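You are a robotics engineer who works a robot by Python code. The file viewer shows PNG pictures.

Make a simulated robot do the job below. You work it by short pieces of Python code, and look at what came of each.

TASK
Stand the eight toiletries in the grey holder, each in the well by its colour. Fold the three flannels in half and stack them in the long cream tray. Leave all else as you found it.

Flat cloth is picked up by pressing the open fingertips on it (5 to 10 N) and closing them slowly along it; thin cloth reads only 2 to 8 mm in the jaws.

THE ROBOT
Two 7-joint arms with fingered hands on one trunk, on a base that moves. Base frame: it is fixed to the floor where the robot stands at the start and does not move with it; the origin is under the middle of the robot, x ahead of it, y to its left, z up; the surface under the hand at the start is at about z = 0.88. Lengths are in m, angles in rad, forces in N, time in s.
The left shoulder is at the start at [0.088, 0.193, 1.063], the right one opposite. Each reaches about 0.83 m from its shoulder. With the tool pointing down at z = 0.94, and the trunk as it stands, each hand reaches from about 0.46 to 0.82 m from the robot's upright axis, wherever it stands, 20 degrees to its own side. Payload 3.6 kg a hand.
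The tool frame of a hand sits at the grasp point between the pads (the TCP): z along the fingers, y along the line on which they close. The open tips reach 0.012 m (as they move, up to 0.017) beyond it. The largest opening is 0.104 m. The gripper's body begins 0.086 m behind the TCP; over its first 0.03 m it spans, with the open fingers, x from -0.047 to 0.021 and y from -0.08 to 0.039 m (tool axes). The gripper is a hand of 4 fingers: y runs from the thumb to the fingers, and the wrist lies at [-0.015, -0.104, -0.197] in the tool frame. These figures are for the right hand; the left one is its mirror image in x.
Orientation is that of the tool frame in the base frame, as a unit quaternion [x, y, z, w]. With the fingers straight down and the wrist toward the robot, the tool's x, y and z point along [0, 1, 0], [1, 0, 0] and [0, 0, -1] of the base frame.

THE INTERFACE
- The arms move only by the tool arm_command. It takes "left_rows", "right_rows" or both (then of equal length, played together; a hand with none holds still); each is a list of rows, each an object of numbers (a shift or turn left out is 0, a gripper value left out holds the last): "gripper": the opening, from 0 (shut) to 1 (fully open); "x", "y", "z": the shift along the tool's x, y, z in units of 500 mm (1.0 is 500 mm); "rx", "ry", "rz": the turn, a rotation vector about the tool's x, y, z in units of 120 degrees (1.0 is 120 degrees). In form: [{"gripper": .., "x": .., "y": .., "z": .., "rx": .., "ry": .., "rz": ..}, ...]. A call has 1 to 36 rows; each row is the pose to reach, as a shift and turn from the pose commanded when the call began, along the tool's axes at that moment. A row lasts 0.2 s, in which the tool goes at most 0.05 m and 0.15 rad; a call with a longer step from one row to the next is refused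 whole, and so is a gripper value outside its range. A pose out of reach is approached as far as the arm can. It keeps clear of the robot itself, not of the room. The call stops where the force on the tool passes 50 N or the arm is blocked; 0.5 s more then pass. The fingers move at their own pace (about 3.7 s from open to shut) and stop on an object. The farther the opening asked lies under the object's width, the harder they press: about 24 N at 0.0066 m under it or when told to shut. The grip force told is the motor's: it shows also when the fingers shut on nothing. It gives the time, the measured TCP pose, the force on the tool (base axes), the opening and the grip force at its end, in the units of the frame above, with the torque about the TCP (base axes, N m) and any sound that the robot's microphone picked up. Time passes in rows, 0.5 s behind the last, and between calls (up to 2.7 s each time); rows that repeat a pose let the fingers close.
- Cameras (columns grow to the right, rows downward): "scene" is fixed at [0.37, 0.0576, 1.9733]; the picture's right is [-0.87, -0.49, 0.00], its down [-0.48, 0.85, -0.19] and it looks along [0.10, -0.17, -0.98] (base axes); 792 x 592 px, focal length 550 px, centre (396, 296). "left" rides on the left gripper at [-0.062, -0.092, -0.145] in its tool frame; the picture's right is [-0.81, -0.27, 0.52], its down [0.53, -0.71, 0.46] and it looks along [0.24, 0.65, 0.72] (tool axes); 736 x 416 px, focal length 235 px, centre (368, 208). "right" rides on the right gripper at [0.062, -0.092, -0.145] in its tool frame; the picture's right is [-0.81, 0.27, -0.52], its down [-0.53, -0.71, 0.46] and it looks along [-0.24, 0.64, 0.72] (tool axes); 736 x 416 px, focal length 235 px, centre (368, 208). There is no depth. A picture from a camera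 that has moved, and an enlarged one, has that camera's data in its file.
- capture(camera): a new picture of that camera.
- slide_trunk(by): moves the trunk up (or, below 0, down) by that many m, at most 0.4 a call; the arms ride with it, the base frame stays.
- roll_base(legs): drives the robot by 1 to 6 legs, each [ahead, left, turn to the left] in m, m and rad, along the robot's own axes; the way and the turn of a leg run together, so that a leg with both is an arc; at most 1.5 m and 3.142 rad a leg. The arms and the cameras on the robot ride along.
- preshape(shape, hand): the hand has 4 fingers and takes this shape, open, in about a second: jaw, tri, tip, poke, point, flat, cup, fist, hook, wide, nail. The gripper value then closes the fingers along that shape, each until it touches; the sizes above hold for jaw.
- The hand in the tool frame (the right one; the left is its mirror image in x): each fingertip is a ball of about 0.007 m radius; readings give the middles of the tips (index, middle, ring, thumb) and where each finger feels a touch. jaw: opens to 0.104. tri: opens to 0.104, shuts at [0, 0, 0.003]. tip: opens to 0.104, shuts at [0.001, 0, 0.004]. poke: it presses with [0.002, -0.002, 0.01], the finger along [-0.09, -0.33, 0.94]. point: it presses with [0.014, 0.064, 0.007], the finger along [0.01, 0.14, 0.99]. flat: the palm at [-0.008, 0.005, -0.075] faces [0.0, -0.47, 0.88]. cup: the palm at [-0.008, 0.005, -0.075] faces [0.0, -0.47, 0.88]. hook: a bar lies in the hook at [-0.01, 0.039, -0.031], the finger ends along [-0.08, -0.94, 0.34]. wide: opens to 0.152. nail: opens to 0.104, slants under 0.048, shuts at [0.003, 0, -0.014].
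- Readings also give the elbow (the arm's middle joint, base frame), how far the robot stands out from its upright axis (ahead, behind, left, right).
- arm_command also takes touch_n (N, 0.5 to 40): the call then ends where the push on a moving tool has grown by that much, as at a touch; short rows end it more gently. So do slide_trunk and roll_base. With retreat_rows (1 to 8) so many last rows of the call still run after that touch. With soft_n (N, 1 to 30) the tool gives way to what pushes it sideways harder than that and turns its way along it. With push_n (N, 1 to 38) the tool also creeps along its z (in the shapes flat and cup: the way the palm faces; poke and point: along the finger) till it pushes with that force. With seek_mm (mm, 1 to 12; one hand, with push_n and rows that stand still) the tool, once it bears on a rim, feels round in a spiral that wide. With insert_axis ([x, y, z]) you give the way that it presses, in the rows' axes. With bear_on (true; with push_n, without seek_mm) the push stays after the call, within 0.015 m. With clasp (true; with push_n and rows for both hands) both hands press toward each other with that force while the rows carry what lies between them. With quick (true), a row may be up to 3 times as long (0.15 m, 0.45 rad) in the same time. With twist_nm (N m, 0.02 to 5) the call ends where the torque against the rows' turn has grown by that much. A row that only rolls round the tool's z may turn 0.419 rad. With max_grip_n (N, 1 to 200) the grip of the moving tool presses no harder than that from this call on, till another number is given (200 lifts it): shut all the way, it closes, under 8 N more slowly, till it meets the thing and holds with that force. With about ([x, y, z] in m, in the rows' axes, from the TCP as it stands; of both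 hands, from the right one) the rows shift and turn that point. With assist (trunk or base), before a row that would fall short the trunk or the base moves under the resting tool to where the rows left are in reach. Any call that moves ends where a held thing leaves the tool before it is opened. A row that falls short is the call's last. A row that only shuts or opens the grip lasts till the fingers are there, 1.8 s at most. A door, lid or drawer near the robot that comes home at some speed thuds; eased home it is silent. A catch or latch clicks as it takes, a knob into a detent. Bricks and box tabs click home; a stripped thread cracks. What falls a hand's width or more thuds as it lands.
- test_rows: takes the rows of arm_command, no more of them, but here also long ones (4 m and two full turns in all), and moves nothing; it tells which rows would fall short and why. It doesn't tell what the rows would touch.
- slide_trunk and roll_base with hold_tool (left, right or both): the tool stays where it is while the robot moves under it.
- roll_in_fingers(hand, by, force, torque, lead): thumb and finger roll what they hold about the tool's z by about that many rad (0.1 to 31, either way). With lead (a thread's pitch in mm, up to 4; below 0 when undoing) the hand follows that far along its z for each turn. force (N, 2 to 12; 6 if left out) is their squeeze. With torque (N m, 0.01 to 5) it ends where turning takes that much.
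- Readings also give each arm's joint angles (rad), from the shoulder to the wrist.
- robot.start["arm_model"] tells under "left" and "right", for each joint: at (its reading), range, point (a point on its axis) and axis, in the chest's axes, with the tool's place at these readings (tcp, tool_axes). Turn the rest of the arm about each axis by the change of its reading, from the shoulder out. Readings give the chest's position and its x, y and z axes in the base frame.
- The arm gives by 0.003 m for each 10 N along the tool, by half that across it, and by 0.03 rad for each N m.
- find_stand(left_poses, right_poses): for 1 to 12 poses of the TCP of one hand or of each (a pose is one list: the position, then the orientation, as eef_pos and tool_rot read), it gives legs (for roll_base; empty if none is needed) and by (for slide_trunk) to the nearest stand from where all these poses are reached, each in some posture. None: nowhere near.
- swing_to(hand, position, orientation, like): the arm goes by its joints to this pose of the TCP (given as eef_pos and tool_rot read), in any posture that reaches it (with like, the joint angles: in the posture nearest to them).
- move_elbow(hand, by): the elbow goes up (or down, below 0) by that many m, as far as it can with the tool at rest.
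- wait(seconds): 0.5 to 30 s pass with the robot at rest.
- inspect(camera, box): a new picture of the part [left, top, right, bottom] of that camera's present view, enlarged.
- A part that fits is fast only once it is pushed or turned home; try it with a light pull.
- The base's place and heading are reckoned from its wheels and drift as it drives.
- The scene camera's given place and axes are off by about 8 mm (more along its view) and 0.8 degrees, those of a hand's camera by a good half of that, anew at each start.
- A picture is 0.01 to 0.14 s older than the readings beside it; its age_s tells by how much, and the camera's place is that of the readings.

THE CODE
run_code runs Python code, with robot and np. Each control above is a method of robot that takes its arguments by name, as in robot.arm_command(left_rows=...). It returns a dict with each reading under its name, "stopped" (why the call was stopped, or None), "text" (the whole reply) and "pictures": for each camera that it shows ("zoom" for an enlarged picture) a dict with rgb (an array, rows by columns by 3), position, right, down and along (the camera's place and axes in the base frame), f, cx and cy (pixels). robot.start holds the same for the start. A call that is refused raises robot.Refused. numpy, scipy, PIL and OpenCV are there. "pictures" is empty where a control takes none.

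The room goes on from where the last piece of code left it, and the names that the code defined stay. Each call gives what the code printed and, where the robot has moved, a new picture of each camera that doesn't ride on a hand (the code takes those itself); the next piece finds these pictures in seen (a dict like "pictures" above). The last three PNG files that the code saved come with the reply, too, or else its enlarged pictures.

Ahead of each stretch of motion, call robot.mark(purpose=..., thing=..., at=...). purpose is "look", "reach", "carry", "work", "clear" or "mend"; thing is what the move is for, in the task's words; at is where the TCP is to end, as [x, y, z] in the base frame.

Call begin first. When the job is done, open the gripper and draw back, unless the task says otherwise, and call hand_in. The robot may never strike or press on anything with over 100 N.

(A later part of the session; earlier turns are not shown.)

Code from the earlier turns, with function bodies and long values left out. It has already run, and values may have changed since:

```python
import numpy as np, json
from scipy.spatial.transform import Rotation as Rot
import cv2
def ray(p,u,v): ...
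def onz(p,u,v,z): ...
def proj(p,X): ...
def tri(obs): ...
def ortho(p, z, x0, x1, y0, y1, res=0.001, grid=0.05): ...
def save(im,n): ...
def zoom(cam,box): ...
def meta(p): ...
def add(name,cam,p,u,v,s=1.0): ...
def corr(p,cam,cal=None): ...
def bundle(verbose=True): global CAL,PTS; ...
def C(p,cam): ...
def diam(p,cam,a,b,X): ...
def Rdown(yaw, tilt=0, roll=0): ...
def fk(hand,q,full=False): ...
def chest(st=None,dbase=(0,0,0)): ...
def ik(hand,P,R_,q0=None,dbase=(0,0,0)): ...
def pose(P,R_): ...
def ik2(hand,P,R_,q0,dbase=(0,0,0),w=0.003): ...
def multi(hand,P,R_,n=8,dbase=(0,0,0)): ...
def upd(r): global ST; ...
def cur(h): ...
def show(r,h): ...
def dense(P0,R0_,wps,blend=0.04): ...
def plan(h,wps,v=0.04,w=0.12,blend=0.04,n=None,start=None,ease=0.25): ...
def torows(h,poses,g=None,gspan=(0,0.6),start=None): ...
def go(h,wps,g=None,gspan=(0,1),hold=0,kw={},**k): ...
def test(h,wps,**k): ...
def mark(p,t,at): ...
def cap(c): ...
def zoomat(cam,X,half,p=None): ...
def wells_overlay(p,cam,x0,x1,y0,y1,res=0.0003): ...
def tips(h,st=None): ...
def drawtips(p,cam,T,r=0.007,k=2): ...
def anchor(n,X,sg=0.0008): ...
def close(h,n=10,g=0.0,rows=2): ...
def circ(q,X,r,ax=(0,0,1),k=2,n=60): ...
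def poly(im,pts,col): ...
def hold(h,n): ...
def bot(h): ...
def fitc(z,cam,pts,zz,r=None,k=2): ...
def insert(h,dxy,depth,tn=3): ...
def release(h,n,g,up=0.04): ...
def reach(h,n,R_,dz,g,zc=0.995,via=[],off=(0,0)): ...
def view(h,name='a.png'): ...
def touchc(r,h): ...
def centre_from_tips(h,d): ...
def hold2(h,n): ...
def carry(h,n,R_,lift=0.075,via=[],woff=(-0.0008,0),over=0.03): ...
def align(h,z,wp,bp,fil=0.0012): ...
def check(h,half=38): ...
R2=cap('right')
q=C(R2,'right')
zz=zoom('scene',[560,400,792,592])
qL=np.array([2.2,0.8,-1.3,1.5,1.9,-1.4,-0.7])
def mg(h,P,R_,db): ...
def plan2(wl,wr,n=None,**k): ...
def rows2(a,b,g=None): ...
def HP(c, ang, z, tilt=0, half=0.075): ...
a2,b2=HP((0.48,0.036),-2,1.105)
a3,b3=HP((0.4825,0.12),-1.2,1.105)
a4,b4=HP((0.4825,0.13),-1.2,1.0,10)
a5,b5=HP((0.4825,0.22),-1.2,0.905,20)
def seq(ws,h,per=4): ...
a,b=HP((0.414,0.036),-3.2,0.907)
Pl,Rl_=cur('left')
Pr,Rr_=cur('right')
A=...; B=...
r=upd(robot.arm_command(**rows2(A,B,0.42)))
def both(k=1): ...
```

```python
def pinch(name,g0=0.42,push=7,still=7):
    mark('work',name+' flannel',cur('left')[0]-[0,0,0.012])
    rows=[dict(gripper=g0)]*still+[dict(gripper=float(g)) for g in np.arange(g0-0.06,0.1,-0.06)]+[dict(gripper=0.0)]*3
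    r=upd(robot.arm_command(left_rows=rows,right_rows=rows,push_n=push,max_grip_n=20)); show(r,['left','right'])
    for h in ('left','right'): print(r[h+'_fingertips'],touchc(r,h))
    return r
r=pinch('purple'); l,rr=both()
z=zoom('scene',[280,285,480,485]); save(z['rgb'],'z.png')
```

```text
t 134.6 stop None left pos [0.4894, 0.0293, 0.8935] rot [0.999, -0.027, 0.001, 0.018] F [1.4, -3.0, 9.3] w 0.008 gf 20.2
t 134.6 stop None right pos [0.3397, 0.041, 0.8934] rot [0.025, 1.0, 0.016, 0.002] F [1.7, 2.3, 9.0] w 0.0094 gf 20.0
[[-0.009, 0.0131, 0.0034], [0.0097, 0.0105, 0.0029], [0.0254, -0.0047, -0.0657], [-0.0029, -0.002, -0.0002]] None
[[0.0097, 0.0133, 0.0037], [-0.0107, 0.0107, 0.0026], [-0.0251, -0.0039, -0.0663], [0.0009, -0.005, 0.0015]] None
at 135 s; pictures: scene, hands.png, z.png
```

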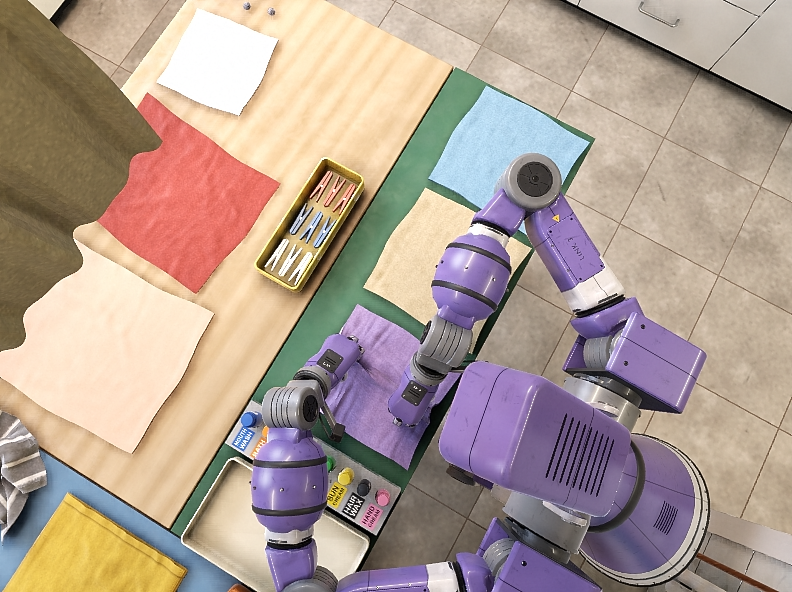

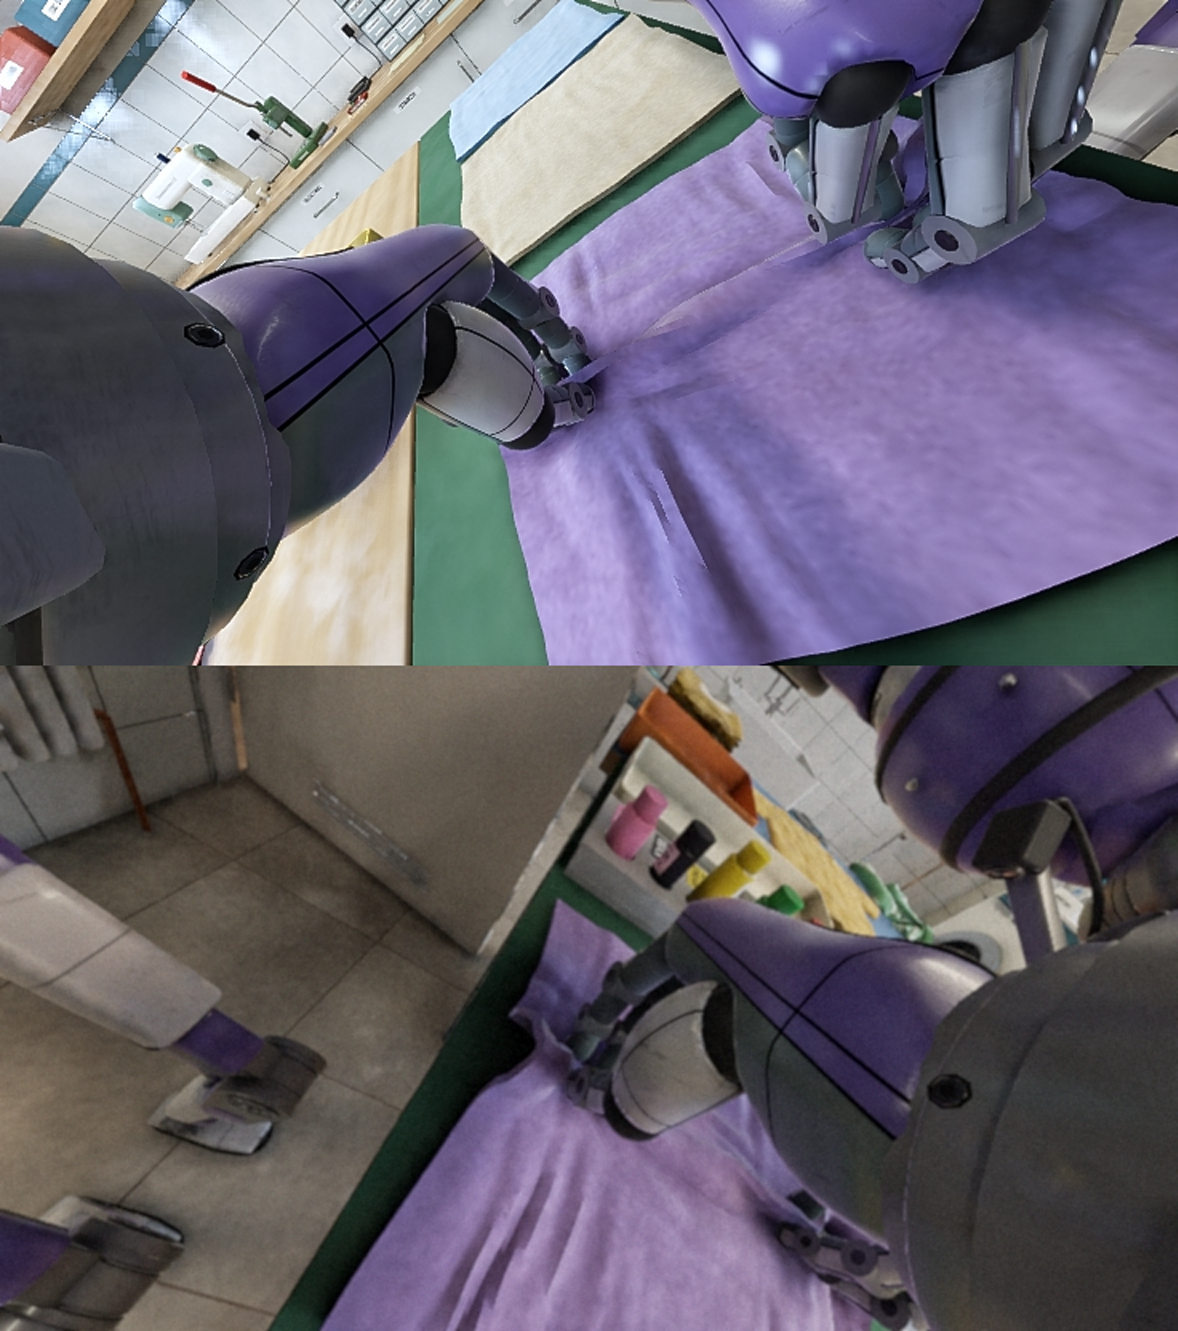

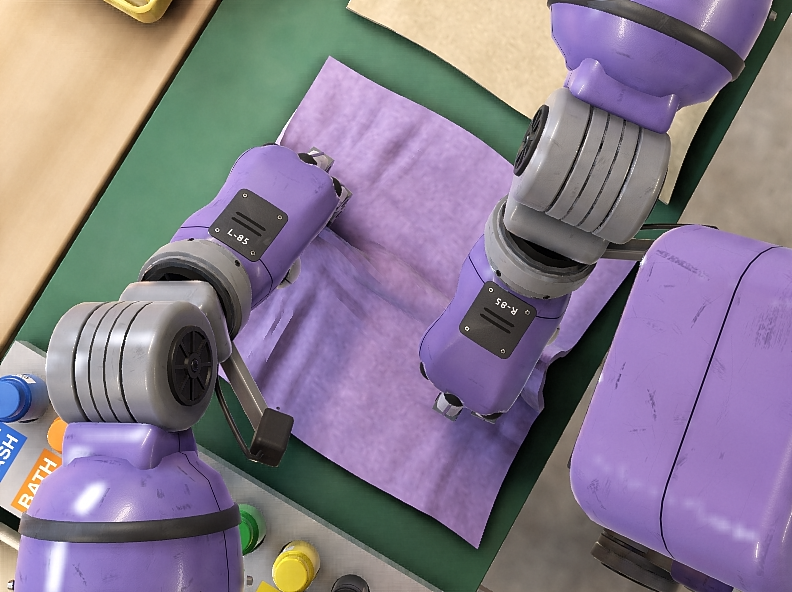

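```python
a1,b1=HP((0.414,0.036),-3.2,1.03); a2,b2=HP((0.4825,0.05),-1.2,1.11)
mark('work','purple flannel',a2[0])
A,B=plan2([a1,a2],[b1,b2],v=0.025,blend=0.05)
r=upd(robot.arm_command(**rows2(A,B))); show(r,['left','right']); print(r['left_elbow'],r['right_elbow'],r['left_joint angles'],r['right_joint angles'],r['stands out'])
l,rr=both()
z=zoom('scene',[260,285,460,485]); save(z['rgb'],'z.png')
```

```text
t 136.1 stop stopped in row 5 (right hand): the held thing left the tool; the commanded pose is now the measured one left pos [0.4883, 0.032, 0.9555] rot [1.0, -0.028, 0.0, 0.01] F [0.3, 0.2, 0.6] w 0.006 gf 20.1
t 136.1 stop stopped in row 5 (right hand): the held thing left the tool; the commanded pose is now the measured one right pos [0.3388, 0.04, 0.9561] rot [0.031, 0.999, 0.01, -0.001] F [-0.1, 0.1, 0.2] w 0.0 gf 0.0
[0.342, 0.371, 1.105] [0.346, -0.358, 1.132] [2.299, 0.698, -1.489, 1.73, 2.073, -1.164, -0.634] [2.398, 0.648, -1.494, 2.295, 1.74, -0.951, 0.183] [0.56, 0.28, 0.44, 0.42]
at 136 s; pictures: scene, hands.png, z.png
```

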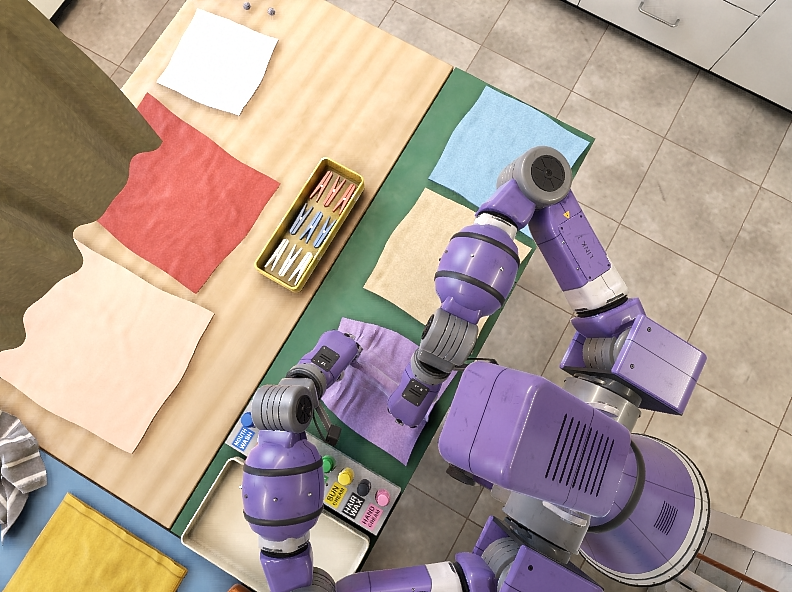

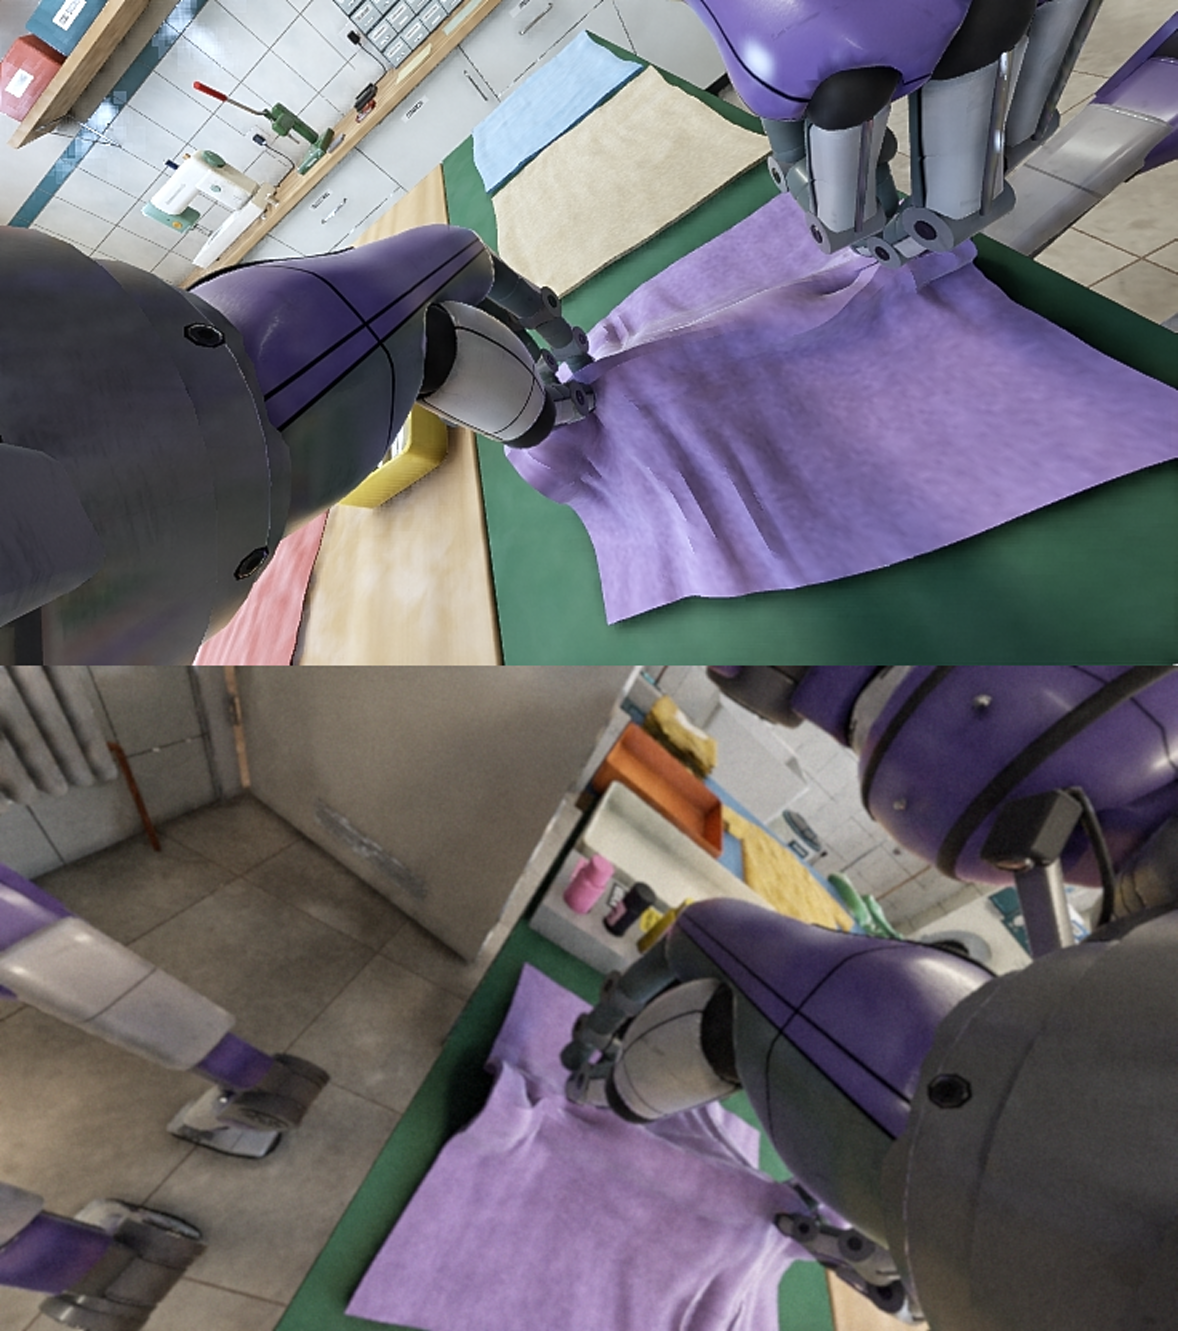

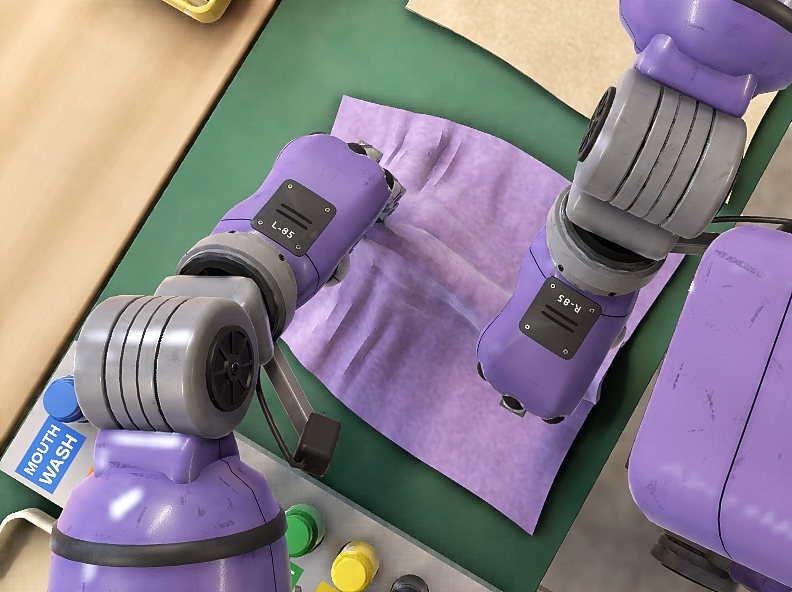

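```python
Zl=zoom('left',[400,110,660,260]); Zr=zoom('right',[250,200,450,340]); Zl2=zoom('left',[310,195,420,285])
for z,n in ((Zl,'a'),(Zr,'b'),(Zl2,'c')): save(cv2.resize(z['rgb'],None,fx=2,fy=2,interpolation=cv2.INTER_CUBIC),n+'.png')
print(r['text'])
```

```text
time: 136.1
left_eef_pos: [0.4883, 0.032, 0.9555]
left_tool_rot: [1.0, -0.028, 0.0, 0.01]
left_contact_force: [0.3, 0.2, 0.6]
left_wrist_torque: [0.04, 0.04, -0.04]
left_width: 0.006
left_grasp_force: 20.1
left_shape: tri
left_fingertips: [[-0.0099, 0.0114, 0.004], [0.0095, 0.0067, 0.0018], [0.0254, -0.0047, -0.0657], [-0.0037, -0.002, -0.0007]]
left_joint angles: [2.299, 0.698, -1.489, 1.73, 2.073, -1.164, -0.634]
left_elbow: [0.342, 0.371, 1.105]
right_eef_pos: [0.3388, 0.04, 0.9561]
right_tool_rot: [0.031, 0.999, 0.01, -0.001]
right_contact_force: [-0.1, 0.1, 0.2]
right_wrist_torque: [-0.03, -0.01, 0.01]
right_width: 0.0
right_grasp_force: 0.0
right_shape: tri
right_fingertips: [[0.0085, 0.0079, 0.004], [-0.0095, 0.0071, 0.0038], [-0.0249, -0.0065, -0.0571], [-0.0006, -0.0037, 0.0023]]
right_joint angles: [2.398, 0.648, -1.494, 2.295, 1.74, -0.951, 0.183]
right_elbow: [0.346, -0.358, 1.132]
left joints allow a turn about the tool's z of: [2.443, -1.396]
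right joints allow a turn about the tool's z of: [1.396, -2.094]
trunk travel left (down, up): [-0.299, 0.237]
robot x, y, heading: [0.0002, 0.0003, -0.002]
stands out: [0.56, 0.28, 0.44, 0.42]
chest position: [0.0699, -0.0001, 1.0808]
chest axes: [[0.8262, 0.0001, -0.5633], [0.0, 1.0, 0.0001], [0.5633, -0.0001, 0.8262]]
stopped in row 5 (right hand): the held thing left the tool; the commanded pose is now the measured one
at 136 s; pictures: a.png, b.png, c.png
```

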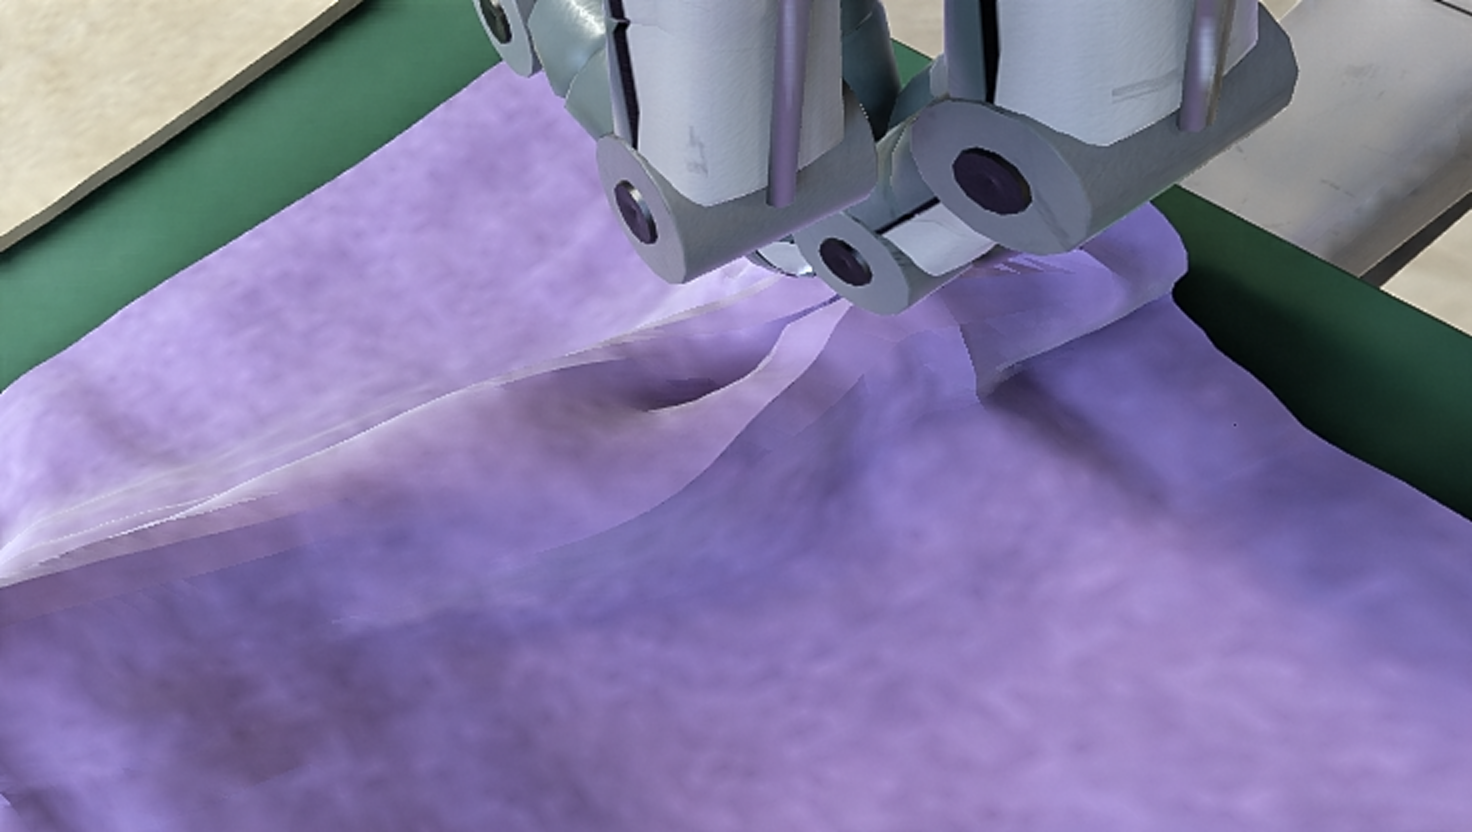

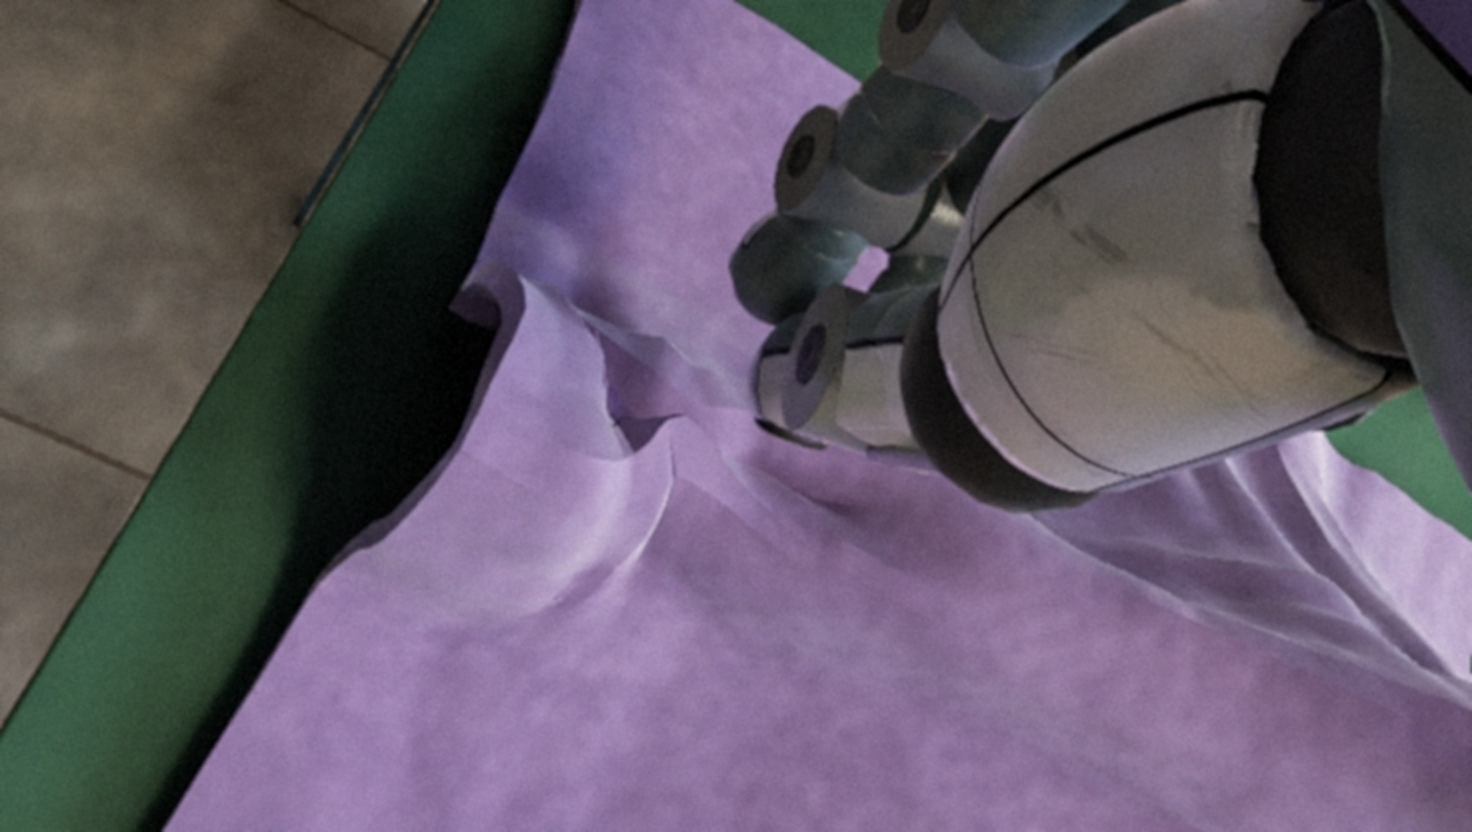

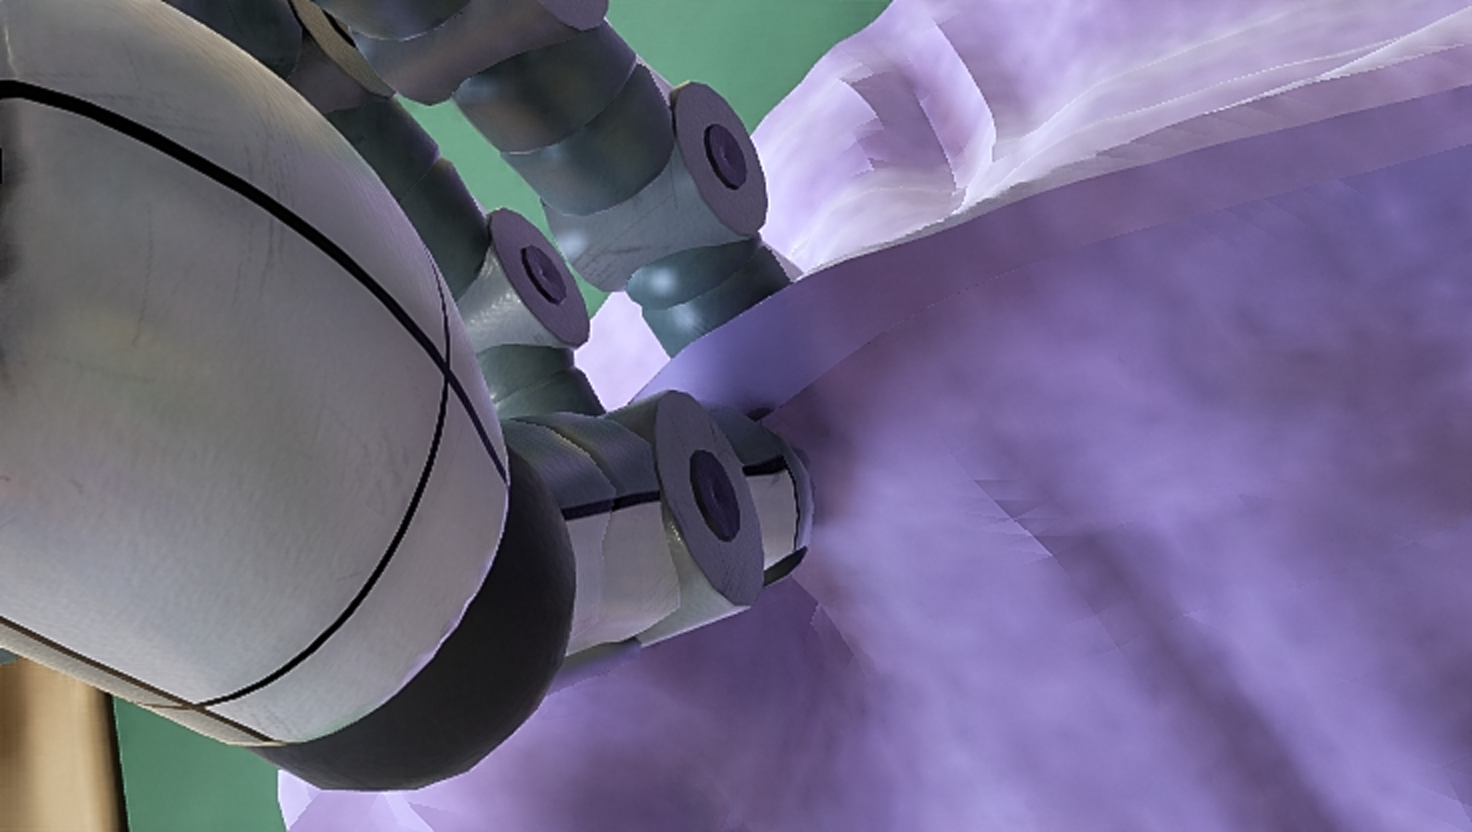

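```python
ql=C(Zl,'left');qr=C(Zr,'right')
print('peak',tri([(ql,850/2,305/2),(qr,678/2,420/2)]))
print('edge peak',tri([(ql,1150/2,205/2),(qr,520/2,277/2)]))
print('flap',tri([(ql,980/2,400/2),(qr,580/2,315/2)]))
for zz in (0.90,0.91,0.92,0.93): print(zz,onz(qr,678/2,420/2,zz),onz(qr,520/2,277/2,zz))
im=np.hstack([ortho(C(p,c),0.887,0.26,0.58,-0.12,0.20,res=0.0006,grid=0.02) for p,c in ((cap('scene'),'scene'),(l,'left'),(rr,'right'))]); save(im,'o.png')
```

```text
peak (array([0.3353, 0.0396, 0.9147]), [array([-4.7,  0.5]), array([-1.5, -3.2])])
edge peak (array([0.3051, 0.0498, 0.9142]), [array([-9.5,  1.8]), array([-2.1, -5.5])])
flap (array([0.3233, 0.0548, 0.8956]), [array([14.1, -1.7]), array([3.8, 8.3])])
0.9 [0.3411 0.0457 0.9   ] [0.3089 0.0559 0.9   ]
0.91 [0.3377 0.0411 0.91  ] [0.3071 0.0507 0.91  ]
0.92 [0.3343 0.0364 0.92  ] [0.3052 0.0455 0.92  ]
0.93 [0.3308 0.0317 0.93  ] [0.3034 0.0403 0.93  ]
at 136 s; pictures: o.png
```

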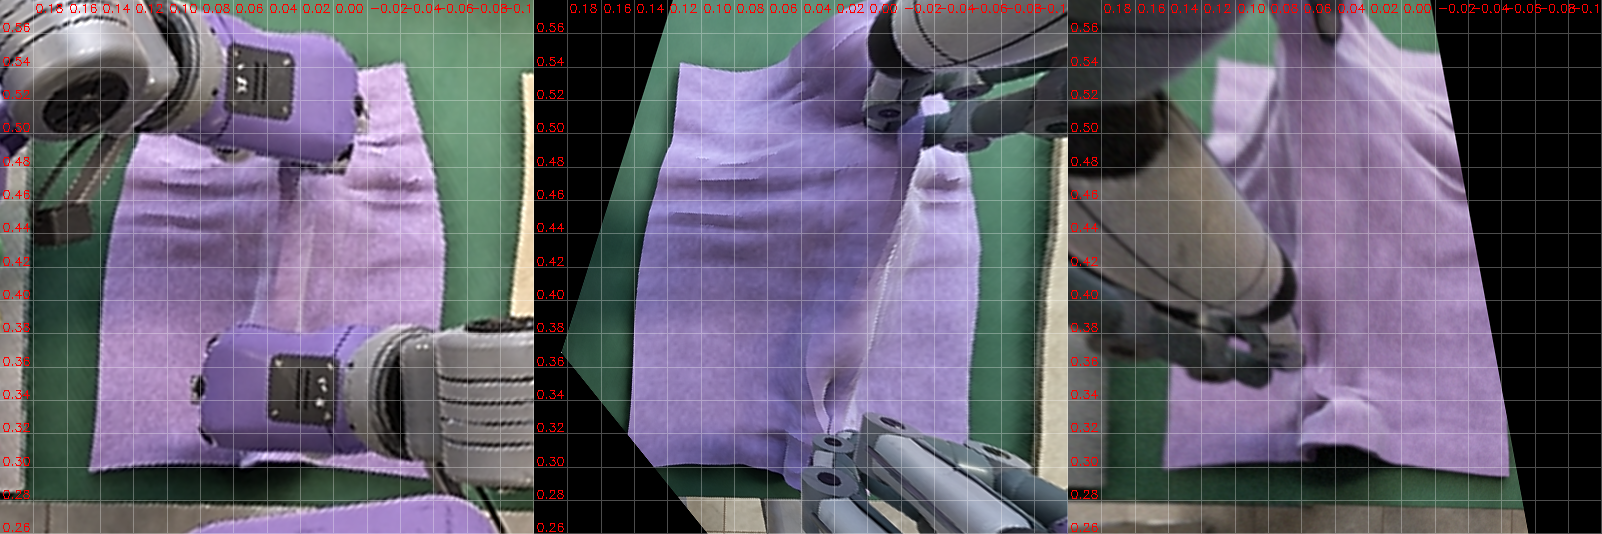

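```python
Pl,Rl_=cur('left'); Tr=np.array([0.348,0.042,0.901]); RRr=b[1]
mark('mend','purple flannel',Tr-[0,0,0.008])
A,B=plan2([(Pl-[0,0,0.018],Rl_)],[(Tr+[0,0,0.04],RRr),(Tr,RRr)],v=0.012,blend=0.01)
rw=rows2(A,B); rw['left_rows']=[dict(x=0.0)]+rw['left_rows']; rw['right_rows']=[dict(gripper=0.42)]+rw['right_rows']
r=upd(robot.arm_command(**rw)); show(r,['left','right'])
Zr=zoom('right',[250,200,450,340]); save(cv2.resize(Zr['rgb'],None,fx=2,fy=2,interpolation=cv2.INTER_CUBIC),'a.png')
rows=[dict(gripper=0.42)]*5+[dict(gripper=float(g)) for g in np.arange(0.36,0.1,-0.06)]+[dict(gripper=0.0)]*3
r=upd(robot.arm_command(right_rows=rows,push_n=6,max_grip_n=20)); show(r,['left','right']); print(r['right_fingertips'])
Zr=zoom('right',[250,200,450,340]); save(cv2.resize(Zr['rgb'],None,fx=2,fy=2,interpolation=cv2.INTER_CUBIC),'b.png')
l,rr=both()
```

```text
t 139.2 stop None left pos [0.4884, 0.0324, 0.9371] rot [1.0, -0.028, -0.001, 0.01] F [0.4, 0.0, 0.5] w 0.006 gf 19.5
t 139.2 stop None right pos [0.3482, 0.0421, 0.901] rot [0.025, 1.0, 0.012, 0.001] F [0.2, 0.0, 0.3] w 0.043 gf 0.0
t 144.1 stop None left pos [0.4882, 0.0324, 0.9374] rot [1.0, -0.028, 0.0, 0.01] F [0.1, 0.2, 0.4] w 0.006 gf 19.7
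t 144.1 stop None right pos [0.3482, 0.0432, 0.8926] rot [0.026, 1.0, 0.015, 0.001] F [0.5, 0.0, 7.3] w 0.0109 gf 20.0
[[0.0078, 0.0111, 0.003], [-0.0084, 0.0108, 0.0021], [-0.0249, -0.0038, -0.0653], [0.0008, -0.0044, 0.0007]]
at 144 s; pictures: scene, a.png, b.png, hands.png
```

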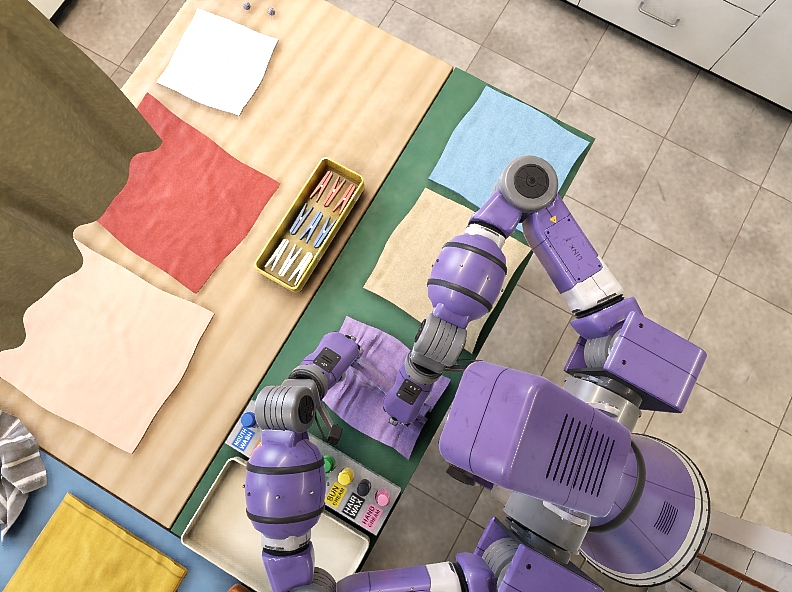

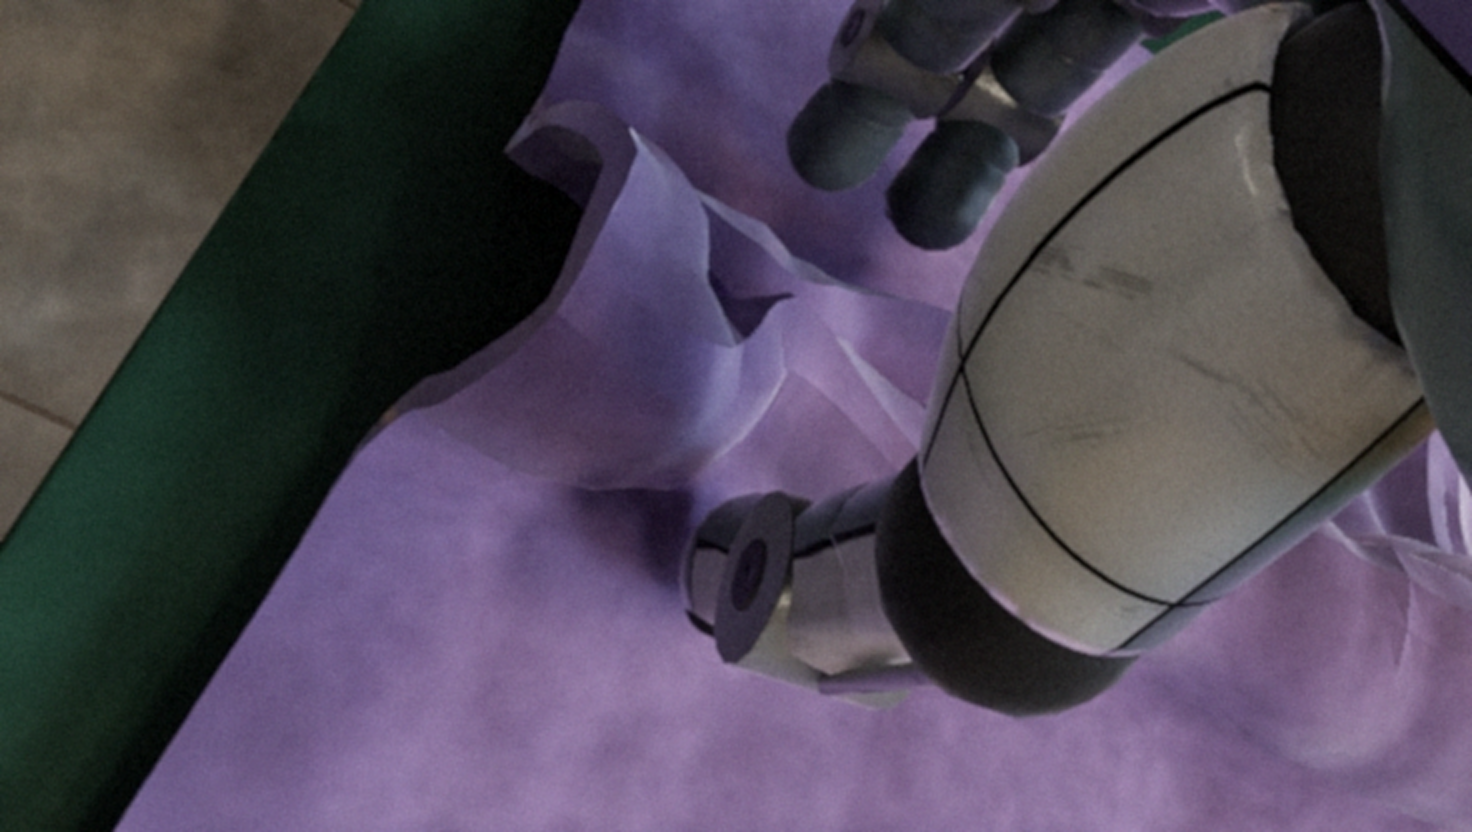

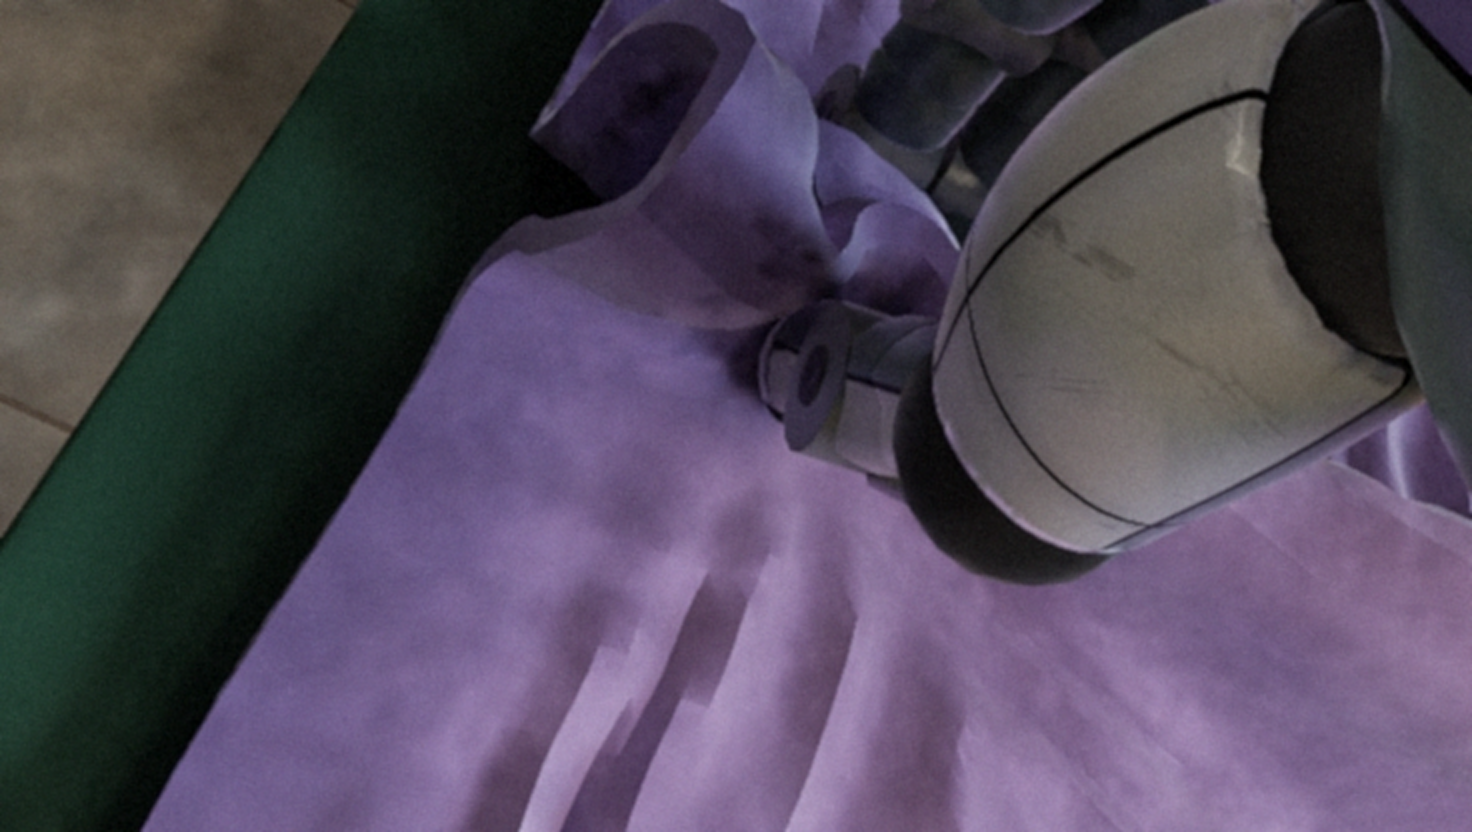

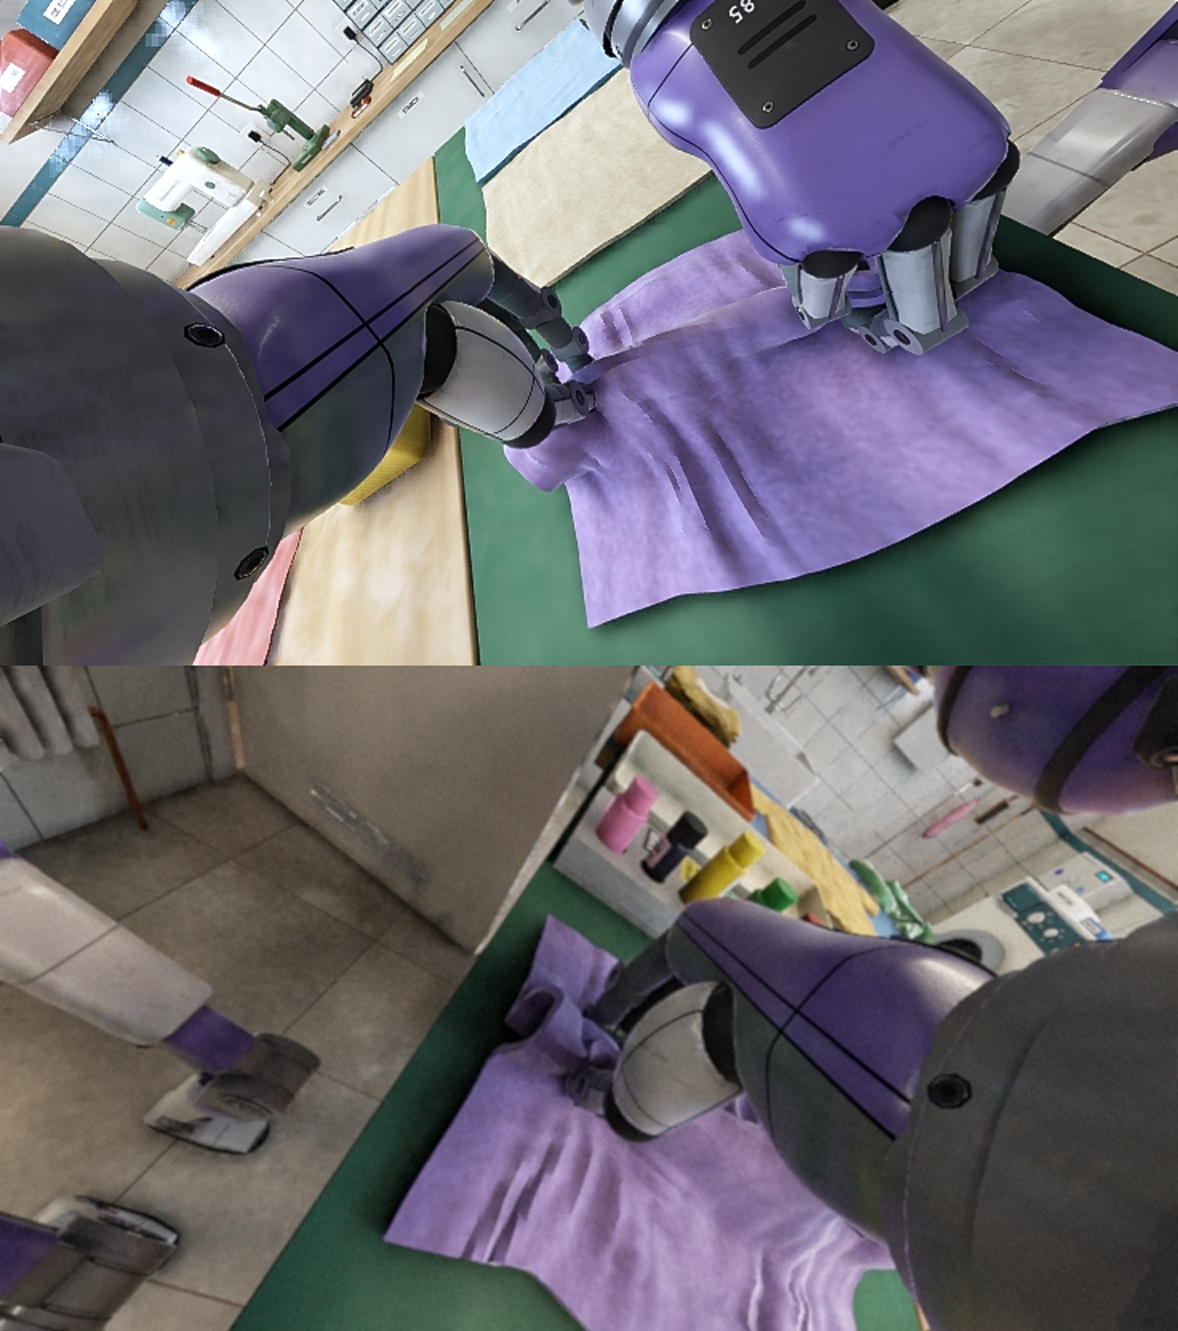

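```python
a1,b1=HP((0.418,0.037),-3.2,1.02,half=0.0705); a2,b2=HP((0.4825,0.05),-1.2,1.10,half=0.0705)
dz=np.array([0,0,0.016]); a1=(a1[0]+dz,a1[1]); a2=(a2[0]+dz,a2[1])
mark('work','purple flannel',a2[0])
A,B=plan2([a1,a2],[b1,b2],v=0.018,blend=0.05,ease=0.3)
r=upd(robot.arm_command(**rows2(A,B))); show(r,['left','right']); print(r['left_elbow'],r['right_elbow'],r['left_joint angles'],r['right_joint angles'],r['stands out'])
l,rr=both()
z=zoom('scene',[240,285,440,485]); save(z['rgb'],'z.png')
```

```text
t 148.1 stop None left pos [0.5533, 0.0482, 1.1155] rot [1.0, -0.011, -0.002, 0.012] F [0.0, 0.1, 0.3] w 0.006 gf 19.9
t 148.1 stop None right pos [0.4122, 0.0516, 1.0975] rot [0.012, 1.0, 0.012, 0.0] F [-0.2, 0.0, 0.0] w 0.0078 gf 20.3
[0.359, 0.303, 1.179] [0.355, -0.315, 1.1781] [2.529, 0.452, -1.37, 1.1, 2.217, -1.566, -0.759] [2.522, 0.49, -1.278, 1.768, 2.086, -1.272, -0.14] [0.62, 0.28, 0.38, 0.38]
at 149 s; pictures: scene, hands.png, z.png
```

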